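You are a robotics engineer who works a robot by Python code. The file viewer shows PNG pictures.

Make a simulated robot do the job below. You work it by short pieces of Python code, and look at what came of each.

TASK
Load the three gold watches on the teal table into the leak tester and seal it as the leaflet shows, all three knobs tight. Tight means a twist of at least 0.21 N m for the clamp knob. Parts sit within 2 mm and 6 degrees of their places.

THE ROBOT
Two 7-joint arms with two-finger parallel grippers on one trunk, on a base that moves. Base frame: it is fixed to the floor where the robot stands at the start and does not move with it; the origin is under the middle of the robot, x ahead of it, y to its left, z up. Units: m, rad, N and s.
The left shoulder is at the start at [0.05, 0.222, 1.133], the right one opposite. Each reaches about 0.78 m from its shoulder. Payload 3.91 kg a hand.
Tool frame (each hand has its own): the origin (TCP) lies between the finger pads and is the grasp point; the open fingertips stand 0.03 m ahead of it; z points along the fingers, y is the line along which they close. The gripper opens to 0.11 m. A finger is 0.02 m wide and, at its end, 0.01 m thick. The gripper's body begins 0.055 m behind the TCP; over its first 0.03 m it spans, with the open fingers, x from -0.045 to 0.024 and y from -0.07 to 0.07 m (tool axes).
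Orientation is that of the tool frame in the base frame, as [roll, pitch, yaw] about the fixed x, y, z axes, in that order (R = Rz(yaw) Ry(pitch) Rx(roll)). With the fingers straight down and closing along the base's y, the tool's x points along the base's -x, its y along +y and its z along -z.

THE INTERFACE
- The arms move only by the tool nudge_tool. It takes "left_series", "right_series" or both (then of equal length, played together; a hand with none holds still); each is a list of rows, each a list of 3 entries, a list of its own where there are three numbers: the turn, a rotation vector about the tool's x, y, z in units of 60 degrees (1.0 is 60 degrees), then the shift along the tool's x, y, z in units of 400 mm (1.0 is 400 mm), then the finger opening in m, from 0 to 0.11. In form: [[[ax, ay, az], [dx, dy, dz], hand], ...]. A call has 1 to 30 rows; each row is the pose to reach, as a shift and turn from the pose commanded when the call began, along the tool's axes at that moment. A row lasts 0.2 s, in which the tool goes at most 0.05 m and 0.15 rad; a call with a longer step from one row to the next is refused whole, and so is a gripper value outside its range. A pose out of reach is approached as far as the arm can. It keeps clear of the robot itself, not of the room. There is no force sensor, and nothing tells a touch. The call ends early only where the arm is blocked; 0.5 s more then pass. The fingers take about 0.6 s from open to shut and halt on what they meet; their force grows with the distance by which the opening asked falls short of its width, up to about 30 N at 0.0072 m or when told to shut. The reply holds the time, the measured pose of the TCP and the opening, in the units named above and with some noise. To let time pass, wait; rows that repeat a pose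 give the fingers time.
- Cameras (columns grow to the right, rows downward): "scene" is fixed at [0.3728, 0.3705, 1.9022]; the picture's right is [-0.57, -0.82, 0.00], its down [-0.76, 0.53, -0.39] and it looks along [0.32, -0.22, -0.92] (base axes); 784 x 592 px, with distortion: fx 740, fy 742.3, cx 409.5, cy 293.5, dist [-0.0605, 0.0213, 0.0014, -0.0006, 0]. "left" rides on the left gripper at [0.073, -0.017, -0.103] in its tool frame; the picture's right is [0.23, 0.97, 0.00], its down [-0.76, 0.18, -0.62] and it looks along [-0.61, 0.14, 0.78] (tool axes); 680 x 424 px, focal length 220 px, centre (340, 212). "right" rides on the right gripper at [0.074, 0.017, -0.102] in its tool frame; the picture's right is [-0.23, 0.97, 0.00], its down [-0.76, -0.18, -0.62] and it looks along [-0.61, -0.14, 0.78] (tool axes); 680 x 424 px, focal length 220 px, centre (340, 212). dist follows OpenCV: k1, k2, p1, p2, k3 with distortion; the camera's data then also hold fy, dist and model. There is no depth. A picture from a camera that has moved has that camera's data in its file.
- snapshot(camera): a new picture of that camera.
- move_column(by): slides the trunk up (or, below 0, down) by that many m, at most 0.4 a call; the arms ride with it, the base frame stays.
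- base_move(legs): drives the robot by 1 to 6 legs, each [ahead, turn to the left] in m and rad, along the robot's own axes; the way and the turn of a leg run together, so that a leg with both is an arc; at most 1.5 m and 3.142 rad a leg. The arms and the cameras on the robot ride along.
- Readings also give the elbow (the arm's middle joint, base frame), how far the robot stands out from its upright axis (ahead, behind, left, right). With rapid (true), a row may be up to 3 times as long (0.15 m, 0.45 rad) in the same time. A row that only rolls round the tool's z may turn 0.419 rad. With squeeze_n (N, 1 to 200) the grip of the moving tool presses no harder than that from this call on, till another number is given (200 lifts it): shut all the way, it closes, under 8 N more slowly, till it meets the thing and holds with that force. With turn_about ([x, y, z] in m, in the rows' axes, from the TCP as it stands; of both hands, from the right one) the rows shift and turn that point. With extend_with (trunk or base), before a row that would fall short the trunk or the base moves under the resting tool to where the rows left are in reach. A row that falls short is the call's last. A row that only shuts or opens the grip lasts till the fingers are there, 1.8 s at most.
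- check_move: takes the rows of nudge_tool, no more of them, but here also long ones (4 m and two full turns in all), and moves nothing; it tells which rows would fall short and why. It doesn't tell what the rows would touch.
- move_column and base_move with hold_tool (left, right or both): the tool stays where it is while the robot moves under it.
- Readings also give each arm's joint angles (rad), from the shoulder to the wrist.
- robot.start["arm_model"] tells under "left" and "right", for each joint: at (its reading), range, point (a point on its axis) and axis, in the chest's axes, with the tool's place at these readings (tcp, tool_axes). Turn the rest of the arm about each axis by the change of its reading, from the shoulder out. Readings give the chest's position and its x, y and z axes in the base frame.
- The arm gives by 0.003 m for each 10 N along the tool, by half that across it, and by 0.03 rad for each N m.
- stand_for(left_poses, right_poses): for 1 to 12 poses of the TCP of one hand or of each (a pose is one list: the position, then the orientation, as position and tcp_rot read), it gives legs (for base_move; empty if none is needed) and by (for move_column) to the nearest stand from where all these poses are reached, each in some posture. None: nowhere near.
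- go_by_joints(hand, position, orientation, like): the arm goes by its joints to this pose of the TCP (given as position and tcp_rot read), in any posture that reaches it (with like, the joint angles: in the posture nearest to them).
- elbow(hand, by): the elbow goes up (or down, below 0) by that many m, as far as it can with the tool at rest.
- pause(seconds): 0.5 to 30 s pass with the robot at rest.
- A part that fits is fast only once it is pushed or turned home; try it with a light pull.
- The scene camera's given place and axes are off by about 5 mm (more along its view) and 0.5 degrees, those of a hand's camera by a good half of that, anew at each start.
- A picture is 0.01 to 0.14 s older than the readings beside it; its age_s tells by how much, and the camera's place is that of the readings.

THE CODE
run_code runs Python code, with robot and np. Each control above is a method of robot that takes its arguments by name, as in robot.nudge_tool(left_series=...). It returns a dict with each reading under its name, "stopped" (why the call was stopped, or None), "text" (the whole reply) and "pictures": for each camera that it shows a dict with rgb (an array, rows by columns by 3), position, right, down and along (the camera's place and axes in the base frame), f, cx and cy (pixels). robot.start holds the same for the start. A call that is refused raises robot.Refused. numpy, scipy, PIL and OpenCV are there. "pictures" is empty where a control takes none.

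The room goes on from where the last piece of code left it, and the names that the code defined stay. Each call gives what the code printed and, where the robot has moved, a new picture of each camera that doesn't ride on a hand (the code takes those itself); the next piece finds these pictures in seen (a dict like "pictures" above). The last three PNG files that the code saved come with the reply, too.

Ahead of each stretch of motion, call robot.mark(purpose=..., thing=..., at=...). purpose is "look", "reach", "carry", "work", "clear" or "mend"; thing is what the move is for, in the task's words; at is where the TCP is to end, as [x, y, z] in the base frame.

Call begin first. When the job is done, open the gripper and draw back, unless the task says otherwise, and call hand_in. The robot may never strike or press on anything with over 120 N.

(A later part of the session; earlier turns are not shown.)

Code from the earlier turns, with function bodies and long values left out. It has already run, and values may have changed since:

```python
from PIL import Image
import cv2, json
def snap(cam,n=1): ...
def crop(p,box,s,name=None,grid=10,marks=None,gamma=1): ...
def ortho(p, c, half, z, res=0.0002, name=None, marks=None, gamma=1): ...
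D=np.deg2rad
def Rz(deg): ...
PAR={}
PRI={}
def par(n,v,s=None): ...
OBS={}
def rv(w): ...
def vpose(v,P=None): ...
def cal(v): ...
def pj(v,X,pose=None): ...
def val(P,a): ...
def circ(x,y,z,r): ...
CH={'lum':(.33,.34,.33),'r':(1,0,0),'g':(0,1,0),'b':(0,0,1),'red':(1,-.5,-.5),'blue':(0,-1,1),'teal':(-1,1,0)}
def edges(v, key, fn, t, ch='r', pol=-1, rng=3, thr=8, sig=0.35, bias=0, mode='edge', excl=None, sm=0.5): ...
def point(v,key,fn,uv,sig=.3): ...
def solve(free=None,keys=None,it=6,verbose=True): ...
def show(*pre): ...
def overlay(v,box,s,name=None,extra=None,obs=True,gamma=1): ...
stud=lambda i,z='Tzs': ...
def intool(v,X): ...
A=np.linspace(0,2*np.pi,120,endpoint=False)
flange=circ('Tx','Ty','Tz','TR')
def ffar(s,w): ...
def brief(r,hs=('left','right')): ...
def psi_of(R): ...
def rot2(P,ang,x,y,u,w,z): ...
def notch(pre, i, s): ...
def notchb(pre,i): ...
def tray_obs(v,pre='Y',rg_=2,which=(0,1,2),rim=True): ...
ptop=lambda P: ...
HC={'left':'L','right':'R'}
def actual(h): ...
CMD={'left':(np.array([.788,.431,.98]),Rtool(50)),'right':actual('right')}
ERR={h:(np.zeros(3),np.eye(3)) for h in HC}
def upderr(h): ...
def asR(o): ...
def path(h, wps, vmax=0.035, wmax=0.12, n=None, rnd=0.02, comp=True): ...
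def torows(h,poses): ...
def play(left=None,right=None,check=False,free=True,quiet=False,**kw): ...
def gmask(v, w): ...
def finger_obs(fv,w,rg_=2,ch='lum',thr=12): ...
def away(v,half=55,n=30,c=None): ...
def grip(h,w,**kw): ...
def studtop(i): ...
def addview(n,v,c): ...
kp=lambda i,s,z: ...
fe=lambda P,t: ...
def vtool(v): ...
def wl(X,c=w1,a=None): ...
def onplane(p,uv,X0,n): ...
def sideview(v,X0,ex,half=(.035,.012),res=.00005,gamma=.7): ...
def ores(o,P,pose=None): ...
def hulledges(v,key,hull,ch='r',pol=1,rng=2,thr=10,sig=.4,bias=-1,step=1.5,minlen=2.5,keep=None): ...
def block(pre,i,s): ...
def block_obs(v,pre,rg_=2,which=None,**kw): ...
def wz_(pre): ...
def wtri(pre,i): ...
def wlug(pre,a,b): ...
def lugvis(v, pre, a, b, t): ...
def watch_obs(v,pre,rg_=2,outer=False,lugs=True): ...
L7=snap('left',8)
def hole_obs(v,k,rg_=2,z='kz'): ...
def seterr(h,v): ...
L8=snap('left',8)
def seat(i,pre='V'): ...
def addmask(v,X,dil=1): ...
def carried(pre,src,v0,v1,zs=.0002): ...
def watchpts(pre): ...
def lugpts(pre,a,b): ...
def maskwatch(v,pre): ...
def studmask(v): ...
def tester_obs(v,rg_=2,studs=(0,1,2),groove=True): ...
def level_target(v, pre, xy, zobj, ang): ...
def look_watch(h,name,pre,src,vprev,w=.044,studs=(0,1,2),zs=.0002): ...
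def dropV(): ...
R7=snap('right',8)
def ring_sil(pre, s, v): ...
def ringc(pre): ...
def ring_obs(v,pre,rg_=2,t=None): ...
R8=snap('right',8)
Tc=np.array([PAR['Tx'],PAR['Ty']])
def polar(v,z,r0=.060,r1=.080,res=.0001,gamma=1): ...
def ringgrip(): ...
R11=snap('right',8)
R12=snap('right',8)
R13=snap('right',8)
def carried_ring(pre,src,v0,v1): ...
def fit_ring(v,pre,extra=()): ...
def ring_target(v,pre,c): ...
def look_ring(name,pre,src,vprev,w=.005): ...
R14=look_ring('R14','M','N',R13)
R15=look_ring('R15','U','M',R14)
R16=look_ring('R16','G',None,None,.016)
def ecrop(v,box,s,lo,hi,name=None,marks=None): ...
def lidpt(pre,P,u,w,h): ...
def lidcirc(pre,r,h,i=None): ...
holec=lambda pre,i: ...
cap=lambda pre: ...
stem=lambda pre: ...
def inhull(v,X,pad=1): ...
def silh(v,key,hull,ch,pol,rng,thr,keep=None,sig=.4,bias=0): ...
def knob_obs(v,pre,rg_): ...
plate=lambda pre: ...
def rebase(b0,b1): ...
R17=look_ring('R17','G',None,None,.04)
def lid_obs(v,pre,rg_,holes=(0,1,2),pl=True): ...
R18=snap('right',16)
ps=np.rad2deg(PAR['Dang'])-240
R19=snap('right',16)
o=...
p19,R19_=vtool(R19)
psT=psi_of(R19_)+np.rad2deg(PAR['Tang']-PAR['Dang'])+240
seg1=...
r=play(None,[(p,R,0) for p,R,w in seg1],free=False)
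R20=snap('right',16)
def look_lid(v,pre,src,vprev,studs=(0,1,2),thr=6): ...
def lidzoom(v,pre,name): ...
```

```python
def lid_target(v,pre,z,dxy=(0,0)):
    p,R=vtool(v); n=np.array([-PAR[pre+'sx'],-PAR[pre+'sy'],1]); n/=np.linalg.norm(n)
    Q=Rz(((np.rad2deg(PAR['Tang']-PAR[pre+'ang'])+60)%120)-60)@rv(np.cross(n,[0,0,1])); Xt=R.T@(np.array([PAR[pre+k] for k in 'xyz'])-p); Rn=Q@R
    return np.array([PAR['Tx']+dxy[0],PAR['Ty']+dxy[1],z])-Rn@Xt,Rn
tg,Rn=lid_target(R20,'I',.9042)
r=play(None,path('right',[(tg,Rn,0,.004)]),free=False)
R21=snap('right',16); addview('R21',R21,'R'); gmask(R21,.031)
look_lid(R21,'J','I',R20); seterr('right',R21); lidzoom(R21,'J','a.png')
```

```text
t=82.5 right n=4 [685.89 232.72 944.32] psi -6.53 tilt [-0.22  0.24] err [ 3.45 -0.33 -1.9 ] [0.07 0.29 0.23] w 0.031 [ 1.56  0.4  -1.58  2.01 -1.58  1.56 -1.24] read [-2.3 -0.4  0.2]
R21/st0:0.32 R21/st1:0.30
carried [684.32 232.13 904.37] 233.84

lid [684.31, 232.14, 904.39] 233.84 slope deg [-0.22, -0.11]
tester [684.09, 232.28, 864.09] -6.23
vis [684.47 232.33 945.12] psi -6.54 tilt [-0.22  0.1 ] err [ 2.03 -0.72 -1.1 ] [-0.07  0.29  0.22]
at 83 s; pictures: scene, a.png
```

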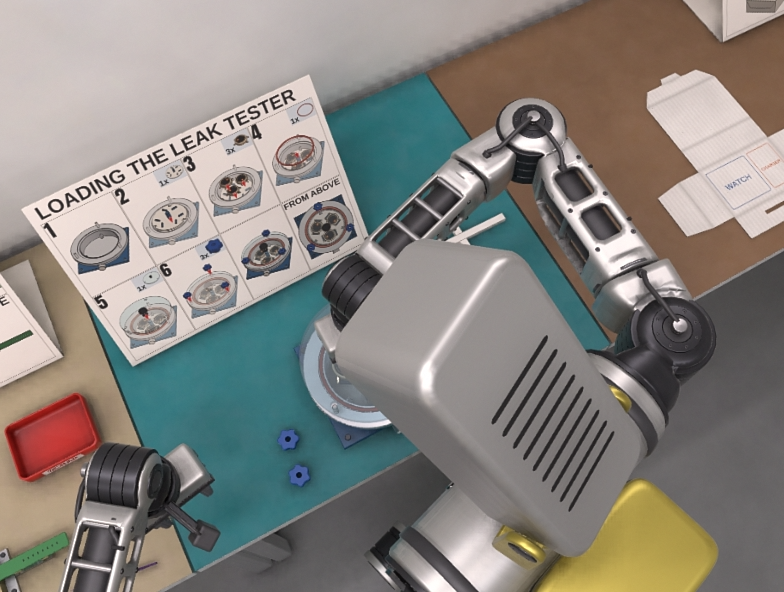

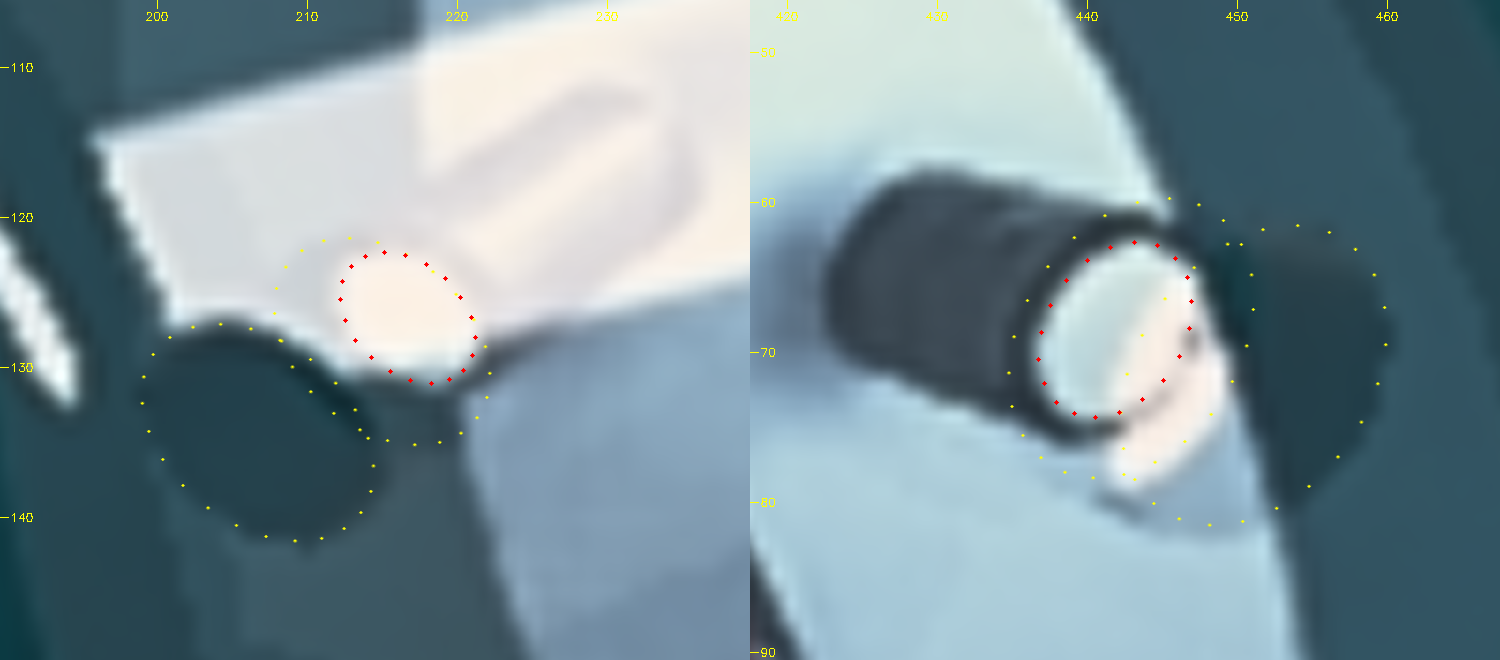

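```python
tg,Rn=lid_target(R21,'J',.896)
r=play(None,path('right',[(tg,Rn,0,.004)]),free=False)
p,R=actual('right'); short=p[2]-tg[2]; print('short',short)
if short<.003:
    tg,Rn=lid_target(R21,'J',.8765)
    r=play(None,path('right',[(tg,Rn,0,.005)]),free=False)
R22=snap('right',16); addview('R22',R22,'R'); gmask(R22,.031)
look_lid(R22,'K','J',R21); p,R=vtool(R22); print(p-tg); lidzoom(R22,'K','a.png'); crop(R22,(150,0,530,260),4,'b.png')
```

```text
t=83.5 right n=4 [685.04 231.96 937.31] psi -6.48 tilt [0.18 0.5 ] err [ 2.97 -1.14 -0.52] [0.22 0.1  0.35] w 0.031 [ 1.54  0.4  -1.59  2.02 -1.61  1.54 -1.23] read [-2.   0.3 -1.9]
short 0.0005784425840772434
t=84.9 right n=6 [684.52 232.73 920.17] psi -6.48 tilt [0.23 0.26] err [ 2.45 -0.38  1.85] [-0.02  0.05  0.34] w 0.031 [ 1.51  0.39 -1.62  2.01 -1.65  1.52 -1.23] read [-1.  -0.1 -3.2]

carried [683.79 232.52 878.63] 233.82

lid [683.79, 232.51, 878.64] 233.82 slope deg [0.19, -0.07]
tester [684.09, 232.28, 864.09] -6.23
[-0.00042523  0.00026014  0.00212989]
at 85 s; pictures: scene, a.png, b.png
```

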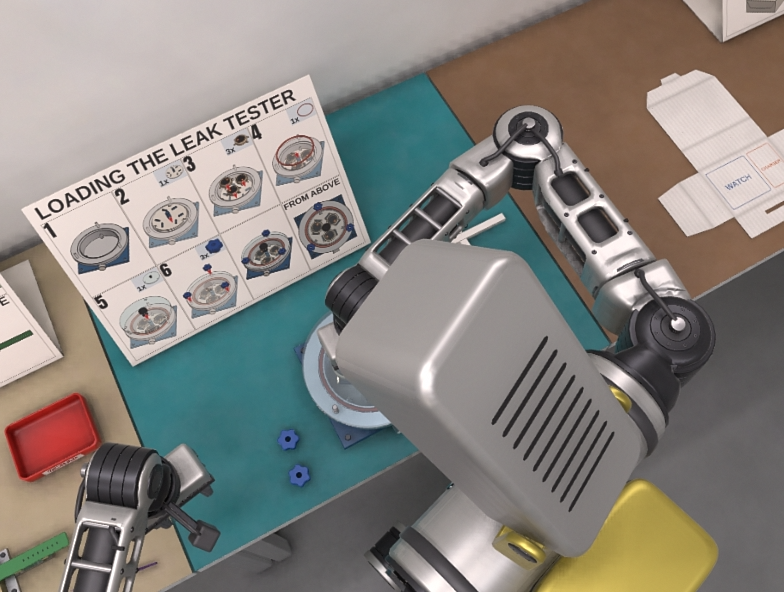

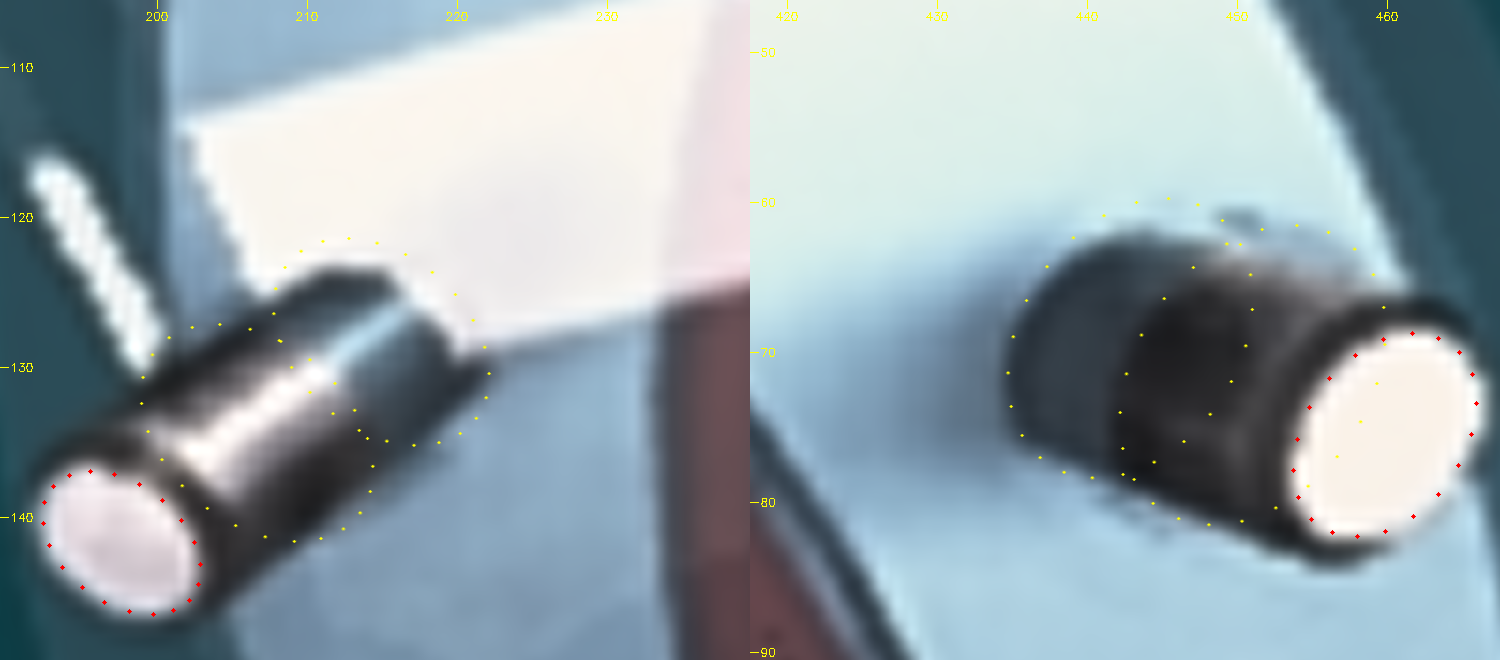

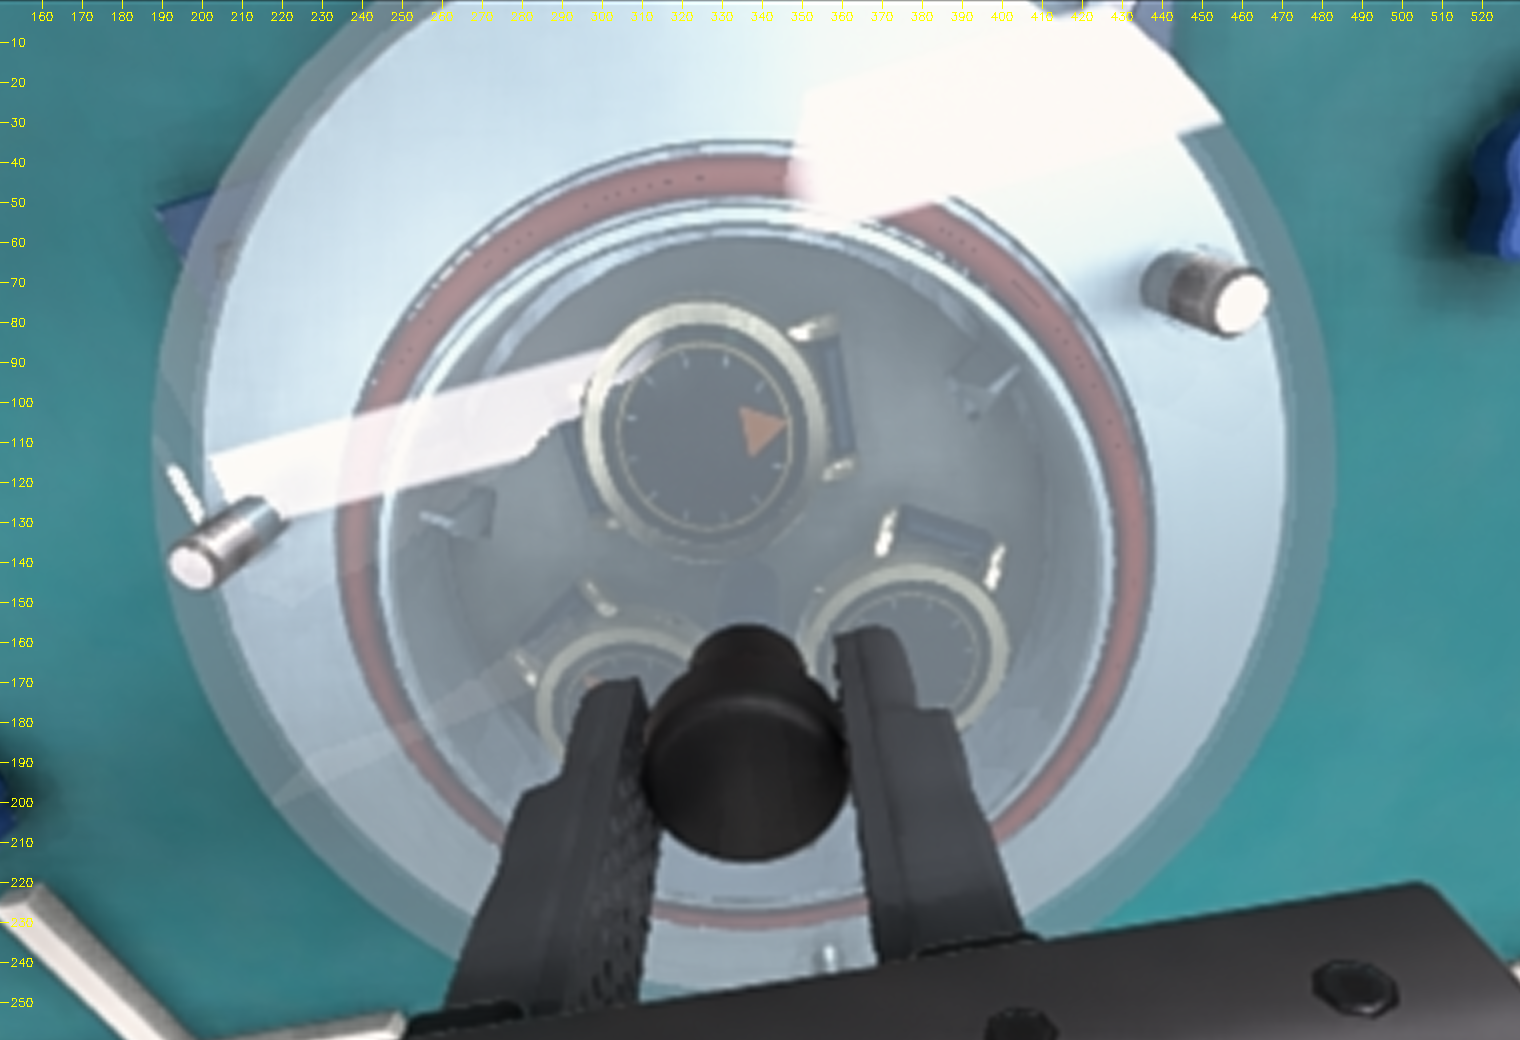

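```python
a=np.hstack([ortho(cal(v),(PAR['k%sx'%k],PAR['k%sy'%k]),.025,PAR['kz'],res=.0001,gamma=.7) for v,k in((R12,'C'),(L8,'A'),(L8,'B'))])
b=np.hstack([ortho(cal(v),(PAR['k%sx'%k],PAR['k%sy'%k]),.025,PAR['kz'],res=.0001,gamma=.7) for v,k in((R8,'C'),(L7,'A'),(L7,'B'))])
Image.fromarray(np.vstack([a,b])).save('a.png')
def zoomat(v,X,half,s,gamma=.6):
    c=pj(v,np.array(X))[0].round().astype(int); return crop(v,(c[0]-half,c[1]-half,c[0]+half,c[1]+half),s,gamma=gamma)
kX=lambda k,z=.83:(PAR['k%sx'%k],PAR['k%sy'%k],z)
Image.fromarray(np.hstack([zoomat(L8,kX('A'),62,6),zoomat(L8,kX('B'),62,6)])).save('b.png')
```

```text
at 85 s; pictures: a.png, b.png
```

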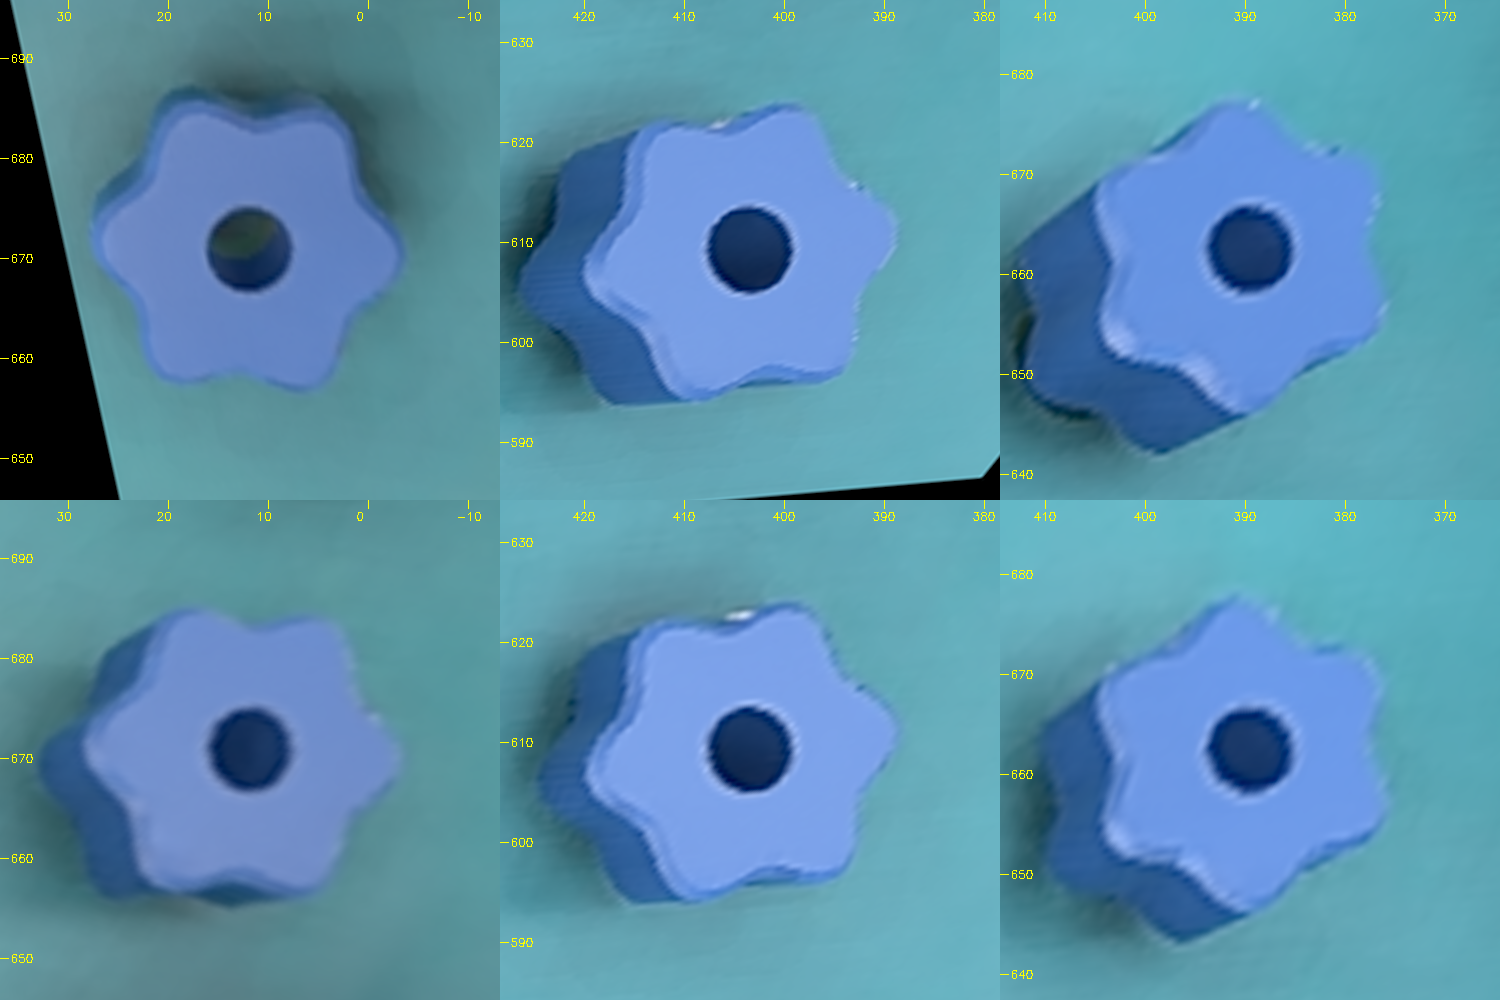

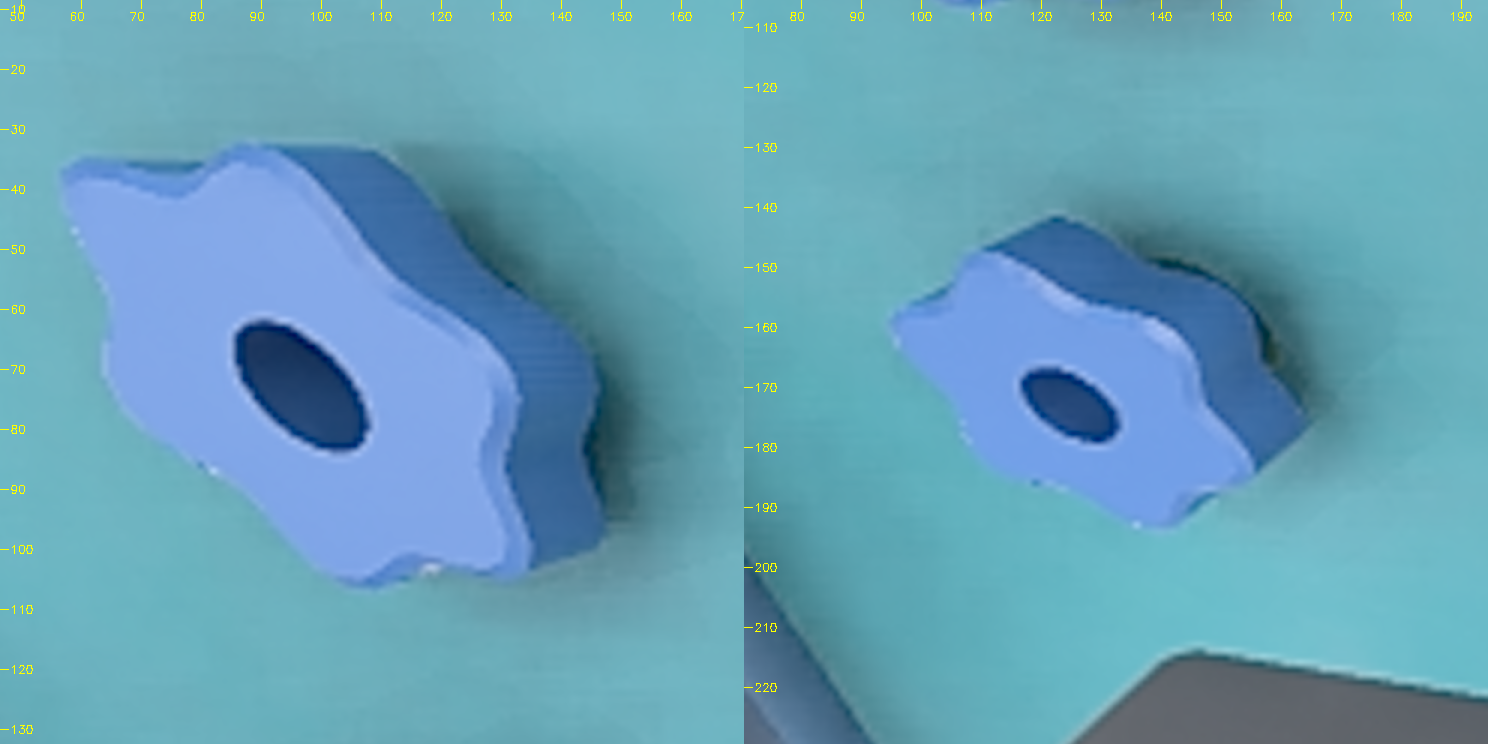

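```python
par('sR',.01435);par('sA',.00135)
for k,a in (('A',38.5),('B',4),('C',27.5)): par('k%sang'%k,D(a))
def kz_(pre): return pre+'z' if pre+'z' in PAR else 'kz'
def star(pre,h=-.001):
    def f(P,t):
        r=P['sR']+P['sA']*np.cos(6*t); return rot2(P,pre+'ang',pre+'x',pre+'y',r*np.cos(t),r*np.sin(t),P[kz_(pre)]+h)
    return f
CH['kb']=(-.3,-.7,1)
def star_obs(v,pre,rg_=2,hole=True):
    z=kz_(pre); n=0
    if hole: n=edges(v,pre+'h',circ(pre+'x',pre+'y',z,'kRh'),A[::6],'b',1,rg_,15,bias=-1)
    # top outline: only where the side wall is not seen
    t=A; X=star(pre)(PAR,t); T=star(pre)(PAR,t+1e-3)-X; N=np.c_[T[:,1],-T[:,0]]; N/=np.linalg.norm(N,axis=1,keepdims=True)
    c=vpose(v)[0]; d=c-X; d/=np.linalg.norm(d,axis=1,keepdims=True); f=(N*d[:,:2]).sum(1)
    return n,edges(v,pre+'o',star(pre),t[f<.03],'kb',-1,rg_,4,sig=.5),edges(v,pre+'w',star(pre),t[f>.15],'b',-1,rg_,6,sig=.5)
for k in [k for k in OBS if k[1][:2]=='kh']: OBS.pop(k)
for rg_ in (2,1.5):
    for v,ks in ((R7,'C'),(R8,'C'),(R11,'C'),(R12,'C'),(R13,'C'),(L7,'AB'),(L8,'AB'),(R20,'A')):
        for k in ks: star_obs(v,'k'+k,rg_)
    solve(free=lambda n:n[0] in 'ks',keys=lambda k:k[1][0]=='k',verbose=rg_<2,it=3)
show('k','s')
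p,R=CMD['right']; ERR['right']=(np.array([.002,-.0007,-.0011]),ERR['right'][1])
robot.mark(purpose='clear',thing='clear lid',at=[p[0],p[1],.97])
r=play(None,[(p+[0,0,.001],R,.044)],free=False,quiet=True)
kc=np.array(kX('C')[:2]); ka=np.array(kX('A')[:2]); psC=np.rad2deg(PAR['kCang']); psA=np.rad2deg(PAR['kAang'])
pr=path('right',[((Tc[0],Tc[1],.968),-6.5,.044,.025),((kc[0],kc[1]+.03,.955),psC-3,.044),((kc[0],kc[1],.893),psC,.044,.022)])
ERR['left']=(np.array([.0005,0,.0005]),np.eye(3))
pl=path('left',[((ka[0],ka[1]+.02,.94),psA,.044),((ka[0],ka[1],.893),psA,.044,.022)],n=len(pr))
play(pl,pr,check=True)
```

```text
R13/kCw:0.33
kAx=609.29(0.03) kAy=403.47(0.04) kBx=662.54(0.04) kBy=389.53(0.05) kCx=670.91(0.02) kCy=11.99(0.02) kz=836.94(0.05) kRh=4.34(0.01) sR=14.39(0.02) sA=1.45(0.02) kAang=38.99°(0.26) kBang=2.87°(0.38) kCang=26.19°(0.19)
every row is in reach
at 86 s; pictures: scene
```

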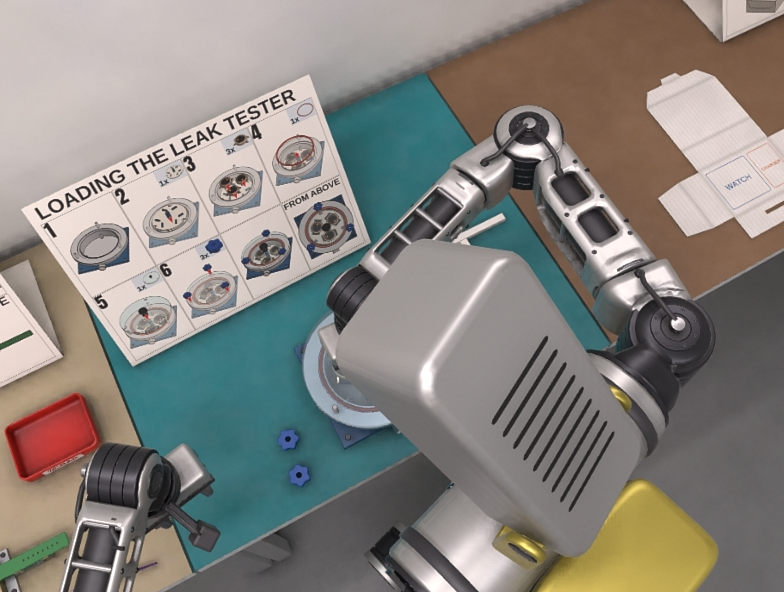

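```python
pr=path('right',[((Tc[0],Tc[1],.978),-6.5,.044,.025),((kc[0],kc[1]+.03,.955),psC-3,.044),((kc[0],kc[1],.893),psC,.044,.022)])
pl=path('left',[((ka[0],ka[1]+.02,.94),psA,.044),((ka[0],ka[1],.893),psA,.044,.022)],n=len(pr))
robot.mark(purpose='reach',thing='clamp knob',at=[kc[0],kc[1],.858])
r=play(pl,pr,free=False)
def look_knob(h,name,ks,w):
    v=snap(h,8); addview(name,v,HC[h]); gmask(v,w)
    for rg_ in (4,1.5):
        o=[star_obs(v,'k'+k,rg_) for k in ks]
        solve(free=lambda n:n.startswith(name+'_'),keys=lambda k:k[0]==name,verbose=rg_<2,it=3)
    print(o); seterr(h,v); return v
R23=look_knob('right','R23','C',.044); L12=look_knob('left','L12','AB',.044)
overlay(R23,(200,40,680,260),3.2,'a.png'); overlay(L12,(0,40,480,260),3.2,'b.png')
```

```text
t=88.8 left n=13 [609.23 403.34 893.01] psi 39.14 tilt [0.42 0.26] err [ 0.45 -0.14  0.51] [ 0.26 -0.42  0.15] w 0.0447 [ 1.4   0.87 -1.62  2.36  1.36 -1.52  2.  ] read [ 0.4 -0.5 -1.7]
t=88.8 right n=13 [672.17  12.4  891.52] psi 26.14 tilt [-0.03  0.48] err [ 3.26 -0.29 -2.58] [0.42 0.31 0.18] w 0.044 [ 1.4   1.27 -1.64  2.42 -1.78  1.45 -2.26] read [-0.3 -0.8 -0. ]

[(20, 70, 39)]
vis [672.01  10.81 892.01] psi 26.10 tilt [-0.01  0.4 ] err [ 3.09 -1.88 -2.09] [0.34 0.3  0.14]

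[(20, 71, 37), (0, 0, 0)]
vis [609.34 402.37 893.15] psi 39.14 tilt [0.43 0.21] err [ 0.55 -1.11  0.65] [ 0.21 -0.43  0.15]
at 89 s; pictures: scene, a.png, b.png
```

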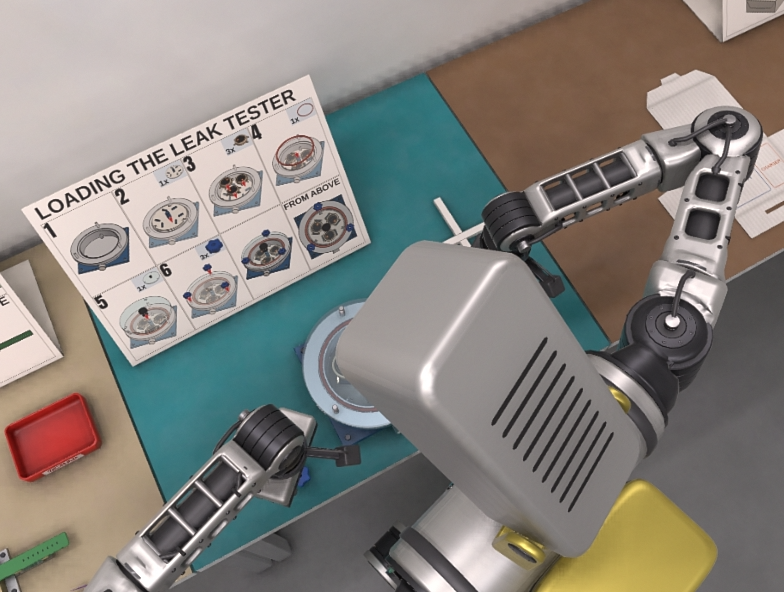

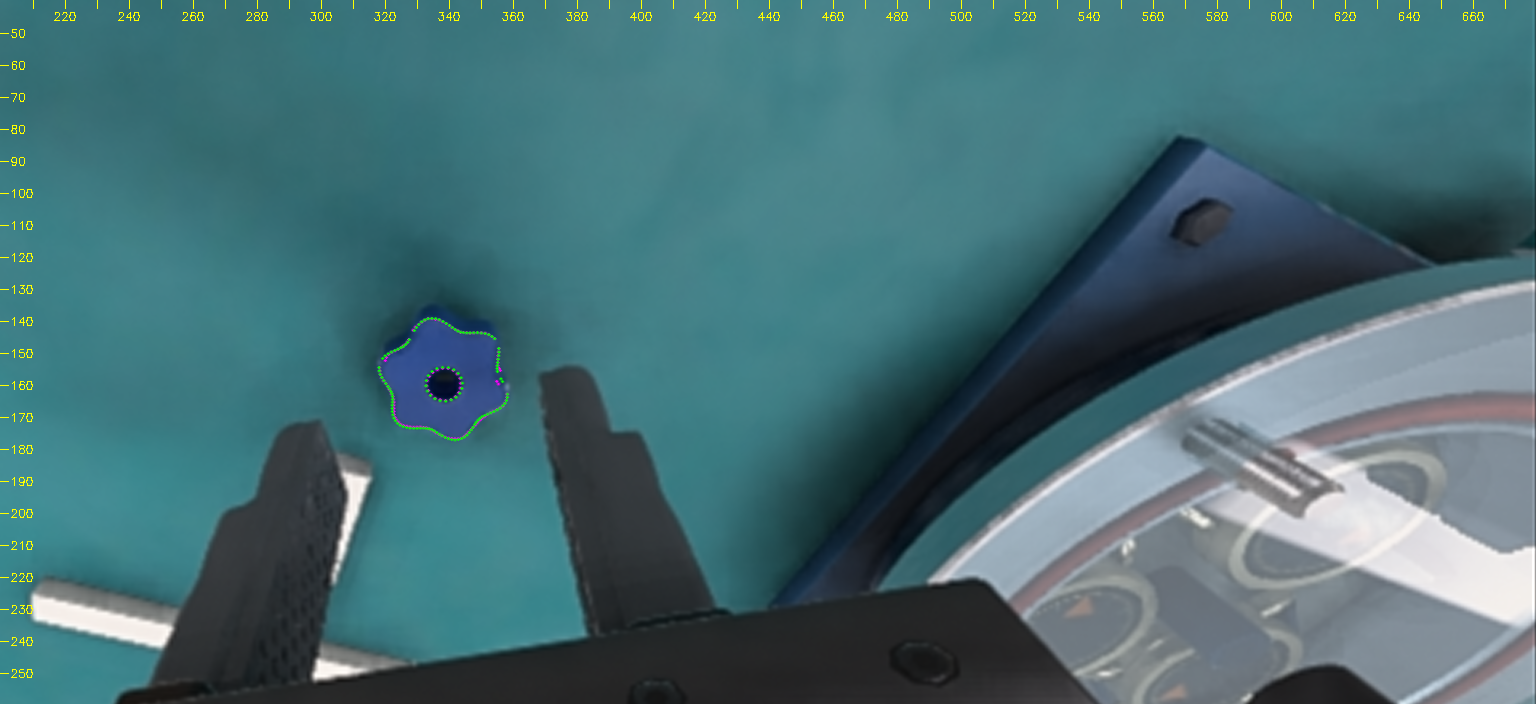

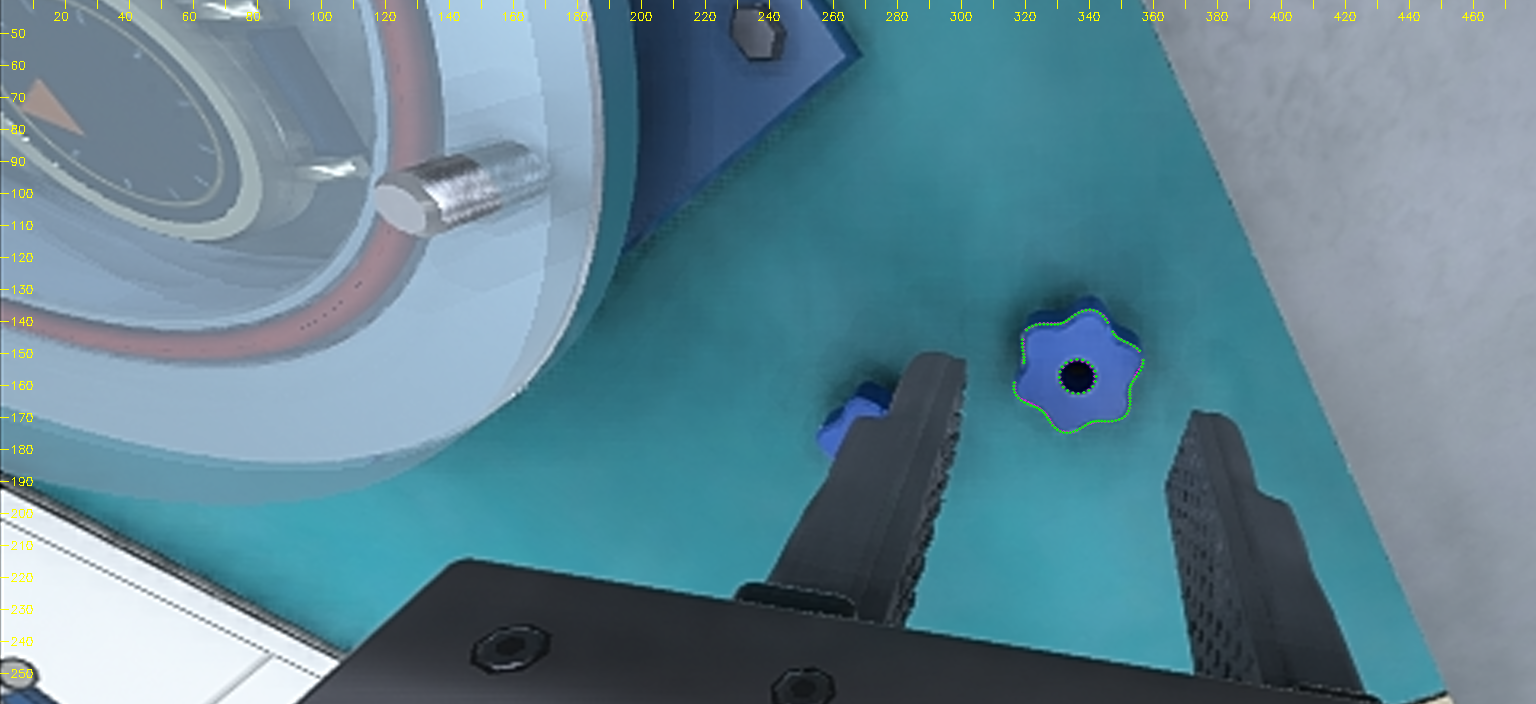

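```python
pr=path('right',[((kc[0],kc[1],.8585),psC,.040,.013)]); pl=path('left',[((ka[0],ka[1],.8585),psA,.040,.013)],n=len(pr))
r=play(pl,pr,free=False)
R24=look_knob('right','R24','C',.04); L13=look_knob('left','L13','A',.04)
for v,k in((R24,'kC'),(L13,'kA')):
    p,R=vtool(v); print(k,(R.T@(np.array([PAR[k+'x'],PAR[k+'y'],PAR['kz']])-p)*1000).round(2))
Image.fromarray(np.hstack([overlay(R24,(280,120,400,230),6),overlay(L13,(275,120,395,230),6)])).save('a.png')
```

```text
t=90.1 left n=5 [609.77 404.68 858.08] psi 39.12 tilt [-0.19  0.13] err [1.03 0.1  0.23] [ 0.35 -0.24  0.27] w 0.0409 [ 1.32  0.87 -1.67  2.31  1.25 -1.47  1.98] read [-0.7 -0.4 -0.4]
t=90.1 right n=5 [671.75  14.39 858.56] psi 26.13 tilt [0.41 0.1 ] err [ 3.93  0.52 -2.04] [ 0.44 -0.11  0.08] w 0.0404 [ 1.32  1.24 -1.7   2.39 -1.9   1.38 -2.23] read [-1.5 -0.9 -1.4]
R24/kCo:0.26
[(20, 69, 35)]
vis [670.59  12.96 858.66] psi 26.08 tilt [0.36 0.04] err [ 2.77 -0.91 -1.94] [ 0.38 -0.06  0.03]

[(20, 69, 40)]
vis [610.01 404.14 858.57] psi 39.12 tilt [-0.17  0.12] err [ 1.27 -0.44  0.72] [ 0.34 -0.27  0.28]
kC [ 0.27 -0.97 21.72]
kA [ 0.96 -0.14 21.64]
at 90 s; pictures: scene, a.png
```

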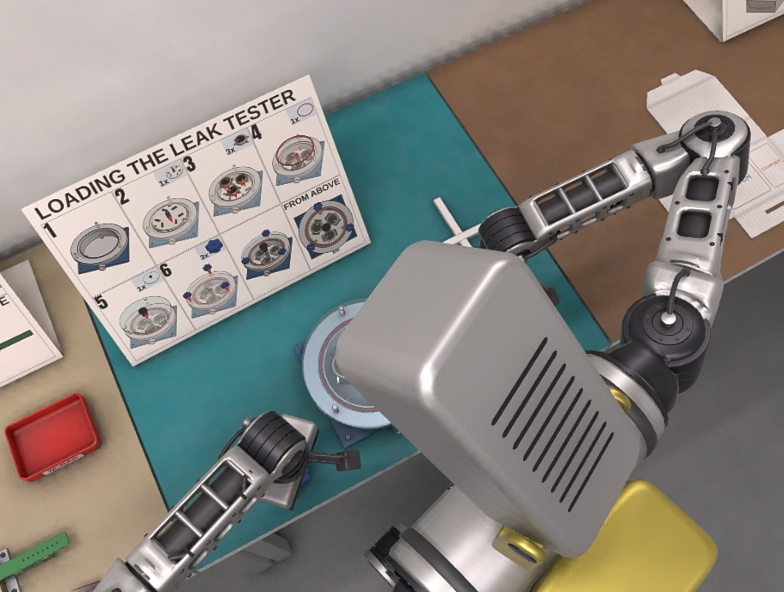

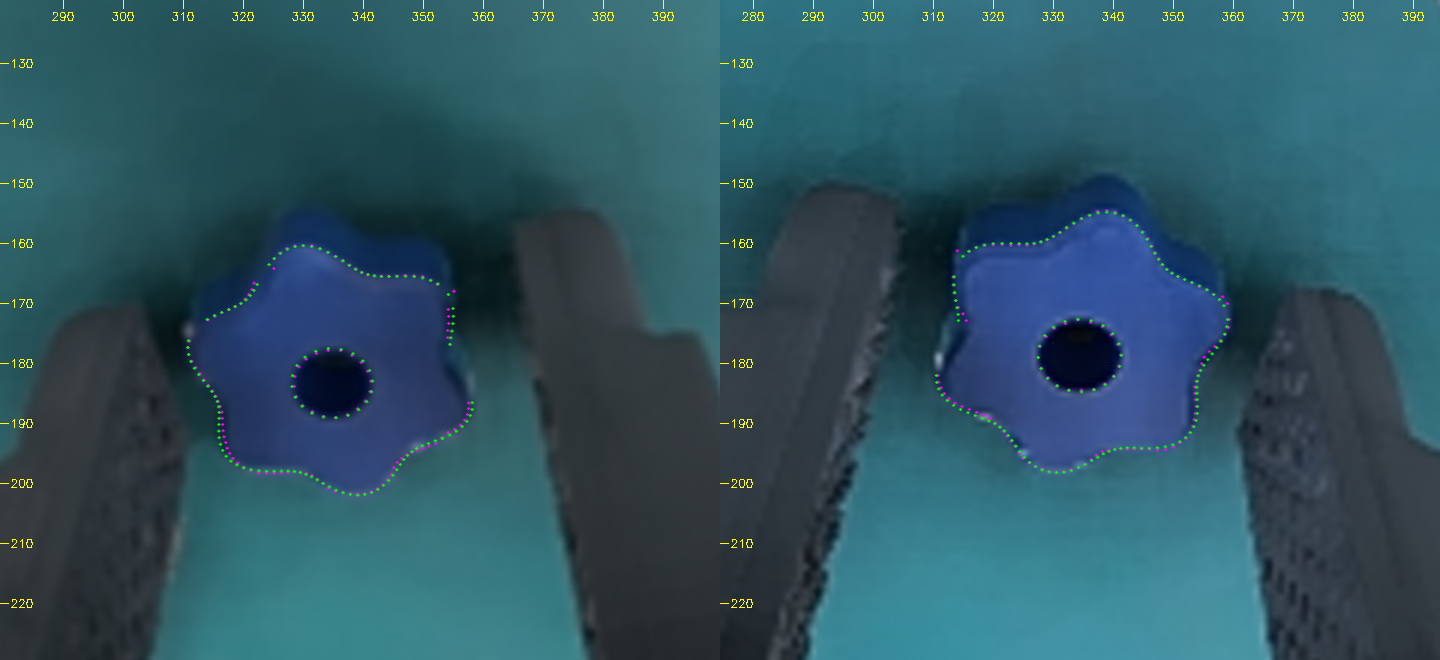

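```python
rows={}
for h,v,k in(('right',R24,'kC'),('left',L13,'kA')):
    p,R=vtool(v); d=np.array([PAR[k+'x'],PAR[k+'y'],0])-np.r_[(p+R@[0,0,.024])[:2],0]; c,Rc=CMD[h]
    rows[h]=[(c+d,Rc,.036),(c+d,Rc,0)]
r=play(rows['left'],rows['right'],free=False)
print(r['left_gripper_width'],r['right_gripper_width'])
sp=lambda i:stud(i)(PAR)[:2]
ERR['right']=(np.array([.002,-.001,-.0015]),ERR['right'][1])
s2=sp(2); print(s2)
pr=path('right',[((kc[0]-.003,kc[1]+.012,.945),psC+8,0),((s2[0],s2[1]-.003,.953),86,0),((s2[0],s2[1],.934),86,0,.012)],vmax=.03)
play(None,pr,check=True)
```

```text
t=90.8 left n=2 [609.34 403.77 858.25] psi 39.11 tilt [-0.37 -0.15] err [ 1.26 -0.09  0.39] [ 0.06 -0.06  0.27] w 0.0269 [ 1.32  0.87 -1.67  2.31  1.26 -1.47  1.97] read [-0.2  0.5 -0. ]
t=90.8 right n=2 [672.07  13.46 858.56] psi 26.44 tilt [ 0.25 -0.21] err [ 4.07  0.58 -2.04] [0.13 0.05 0.39] w 0.0268 [ 1.32  1.23 -1.7   2.38 -1.9   1.39 -2.24] read [-1.8 -0.7 -0.9]
0.0269 0.0268
[0.63299196 0.16253263]
every row is in reach
at 91 s; pictures: scene
```

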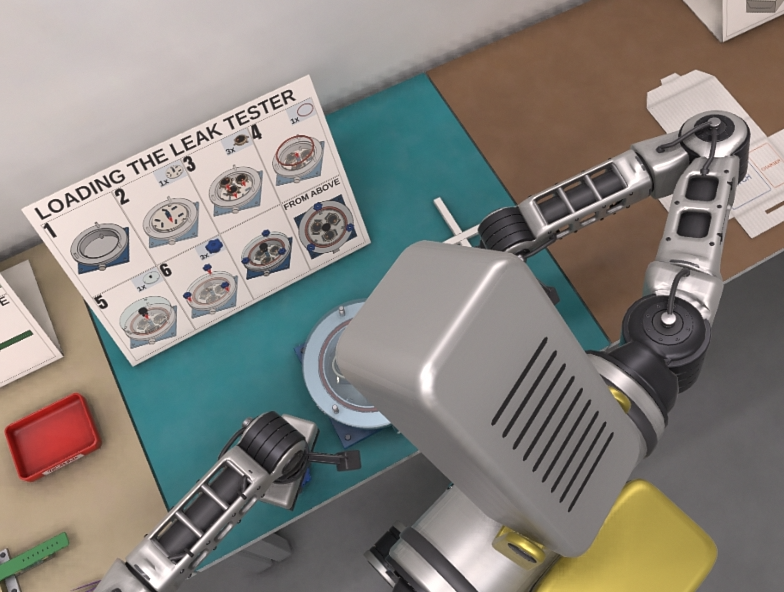

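```python
robot.mark(purpose='carry',thing='clamp knob (right stud)',at=[s2[0],s2[1],.922])
r=play(None,pr,free=False)
R25=snap('right',16); addview('R25',R25,'R'); gmask(R25,.027)
overlay(R25,(150,60,600,270),3.4,'a.png',np.vstack([flange(PAR,A),ringc('G')(PAR,A),circ(s2[0],s2[1],.89,.004)(PAR,A[::8])]))
```

```text
t=94.1 right n=14 [633.87 163.21 934.13] psi 86.12 tilt [-0.05 -0.04] err [ 2.88 -0.32 -1.37] [ 0.34 -0.01  0.15] w 0.0268 [ 1.52  0.61 -1.58  2.35 -1.62  1.58 -2.73] read [-0.3 -0.6 -1.2]
at 94 s; pictures: scene, a.png
```

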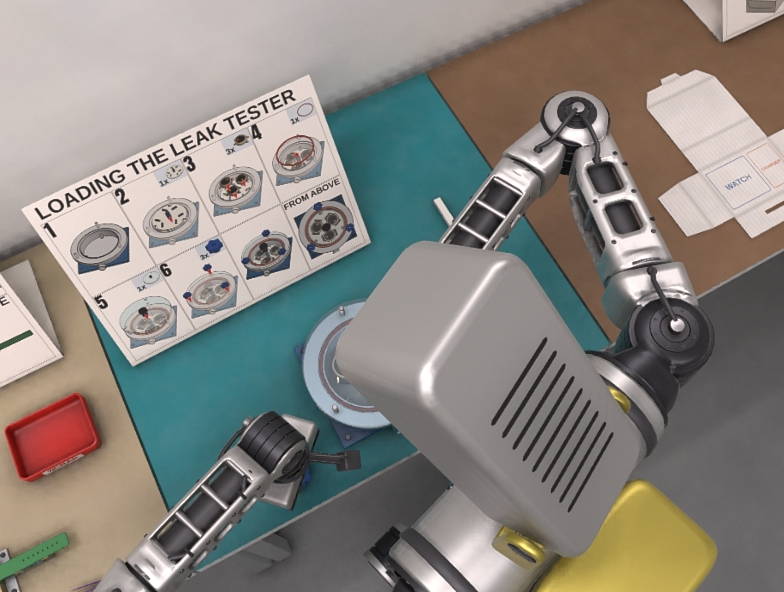

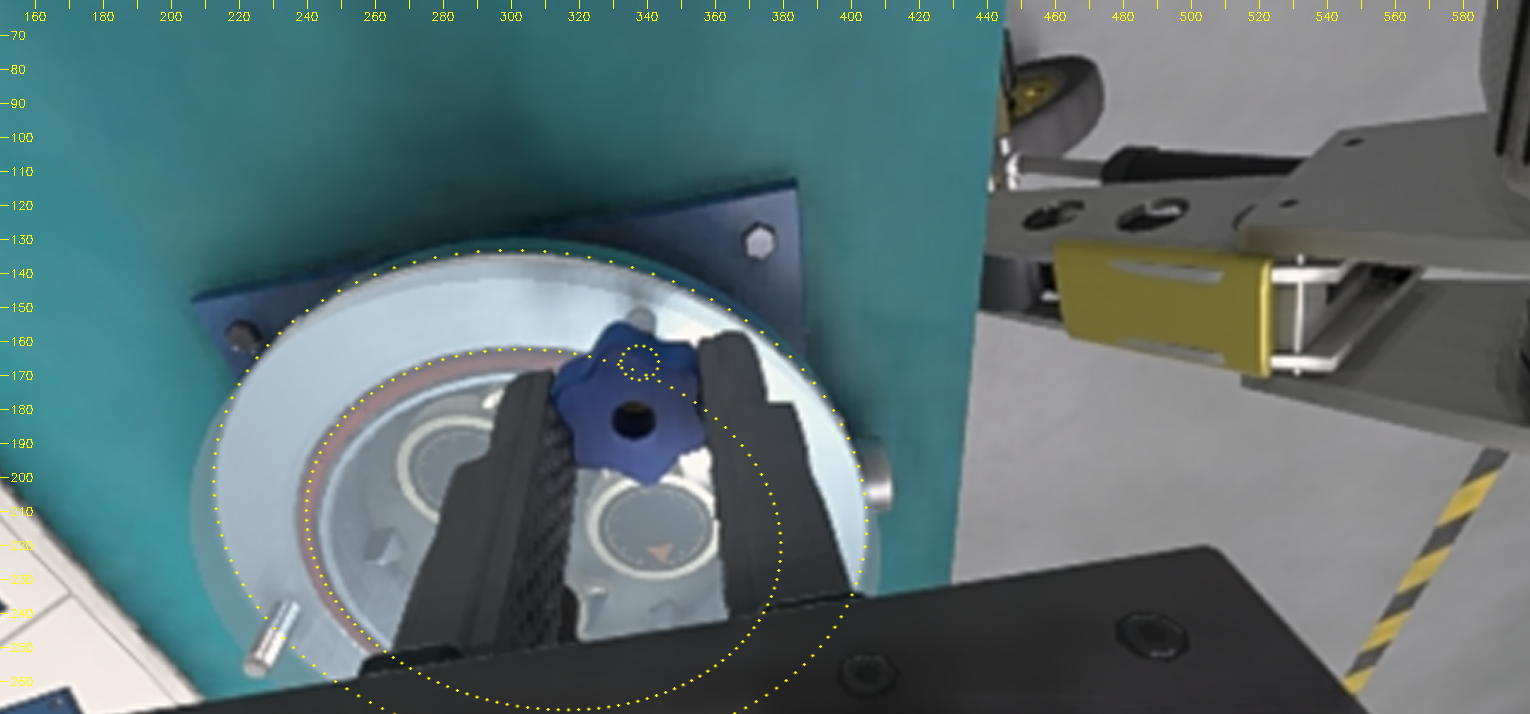

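```python
par('Tsr2',.0039)
def studhull(i,z0='Tz'): return lambda P:np.vstack([circ(stud(i)(P)[0],stud(i)(P)[1],z,'Tsr2')(P,A[::4]) for z in(val(P,z0),P['Tzs']-.001)])
def blue(v,d=2): return cv2.dilate((((v['rgbf']@np.array(CH['kb']))>28)&(v['rgbf'][...,0]<v['rgbf'][...,2]*.72)).astype(np.uint8),np.ones((2*d+1,)*2,np.uint8))>0
FREE=[0,1,2]; ONS={}
def locate(v,held=None,verbose=1):
    name=v['name']; m0=v['mask'].copy()
    for rg_ in (3,1.5,1.2):
        v['mask']=m0.copy()
        if held: addmask(v,intool(v,np.array([(.0165*np.cos(a),.0165*np.sin(a),z) for a in A for z in(.019,.034)]+[(.009*np.cos(a),.009*np.sin(a),.041) for a in A])))
        for i,pre in ONS.items(): addmask(v,np.vstack([circ(stud(i)(PAR)[0],stud(i)(PAR)[1],z,.0165)(PAR,A) for z in(.884,.9)]))
        addmask(v,np.vstack([circ('Tx','Ty',z,r_)(PAR,A) for z,r_ in((.8786,.011),(.9,.016),(.912,.016))]))
        for i in FREE:
            if i!=held and (held is None or True): edges(v,'st%d'%i,studtop(i),A[::8],'r',-1,min(rg_,1.5),5,bias=1,sig=.5)
        studmask(v)
        c=vpose(v)[0]; ca=np.arctan2(c[1]-PAR['Ty'],c[0]-PAR['Tx']); dist=np.hypot(c[1]-PAR['Ty'],c[0]-PAR['Tx'])
        rad=dist*np.cos(A-ca)-.0965
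        edges(v,'fl',flange,A[rad<-.02],'r',-1,rg_,6,bias=1)
        edges(v,'fl2',flange,A[rad>=-.02],'r',-1,rg_,6,bias=1,sig=1.)
        for q in 'pqr': edges(v,q+'in',circ(q+'x',q+'y',q+'z','wRi'),A[::2],'r',1,rg_,5,bias=-1,sig=.45)
        if 'Px' in PAR: plate_obs(v,rg_)
        solve(free=lambda n:n.startswith(name+'_'),keys=lambda k:k[0]==name and k[1][0]!='k',verbose=verbose and rg_<1.3,it=3)
    v['mask']=m0
# better places for the watches, from the clear views before the lid went on
for v in (R14,R15,R16,R17):
    m=v['mask']; gmask(v,.016 if v is not R17 else .04)
    for q in 'pqr': watch_obs(v,q,2,lugs=False)
for q in 'pqr': PRI[q+'z']=(.851,.0003)
solve(free=lambda n:n[0] in 'pqr' or n[:3] in('R14','R15','R16','R17','R10') or n[:3]=='R9_',keys=lambda k:k[0] in('R14','R15','R16','R17','R10','R9','S5') and k[1][0] not in 'MUGgh',verbose=0); show('p','q','r')
locate(R25,held='C'); seterr('right',R25)
def held_knob(v,pre,zt=.0217,ang=0):
    p,R=vtool(v); X=p+R@np.array([0,0,zt]); par(pre+'x',X[0]);par(pre+'y',X[1]);par(pre+'z',X[2],.0003);par(pre+'ang',D(psi_of(R)+ang))
    for rg_ in (2.5,1.5):
        star_obs(v,pre,rg_); solve(free=lambda n:n in[pre+c for c in('x','y','z','ang')],keys=lambda k:k[0]==v['name'] and k[1].startswith(pre),verbose=0,it=3)
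    X=np.array([PAR[pre+c] for c in 'xyz']); print('knob',(X*1000).round(2),'in tool',(R.T@(X-p)*1000).round(2),'ang rel %.1f'%((np.rad2deg(PAR[pre+'ang'])-psi_of(R)+30)%60-30)); return X
held_knob(R25,'kD'); print('stud',(sp(2)*1000).round(2))
overlay(R25,(195,115,425,265),6.5,'a.png',np.vstack([circ(s2[0],s2[1],PAR['Tz'],.0039)(PAR,A[::5])]))
```

```text
px=650.39(0.03) py=236.48(0.04) pz=850.85(0.08) pang=83.18°(0.25) qx=704.92(0.04) qy=259.67(0.03) qz=850.94(0.08) qang=-35.83°(0.24) rx=698.30(0.07) ry=201.22(0.07) rz=850.86(0.12) rang=204.05°(0.46)
R25/st0:0.37 R25/fl2:0.64 R25/pin:0.28 R25/rin:0.30
vis [633.31 161.98 933.99] psi 86.04 tilt [-0.03 -0.2 ] err [ 2.32 -1.55 -1.51] [ 0.18 -0.03  0.08]
knob [633.57 161.67 912.09] in tool [ 0.21 -0.29 21.9 ] ang rel -0.0
stud [632.99 162.53]
at 94 s; pictures: a.png
```

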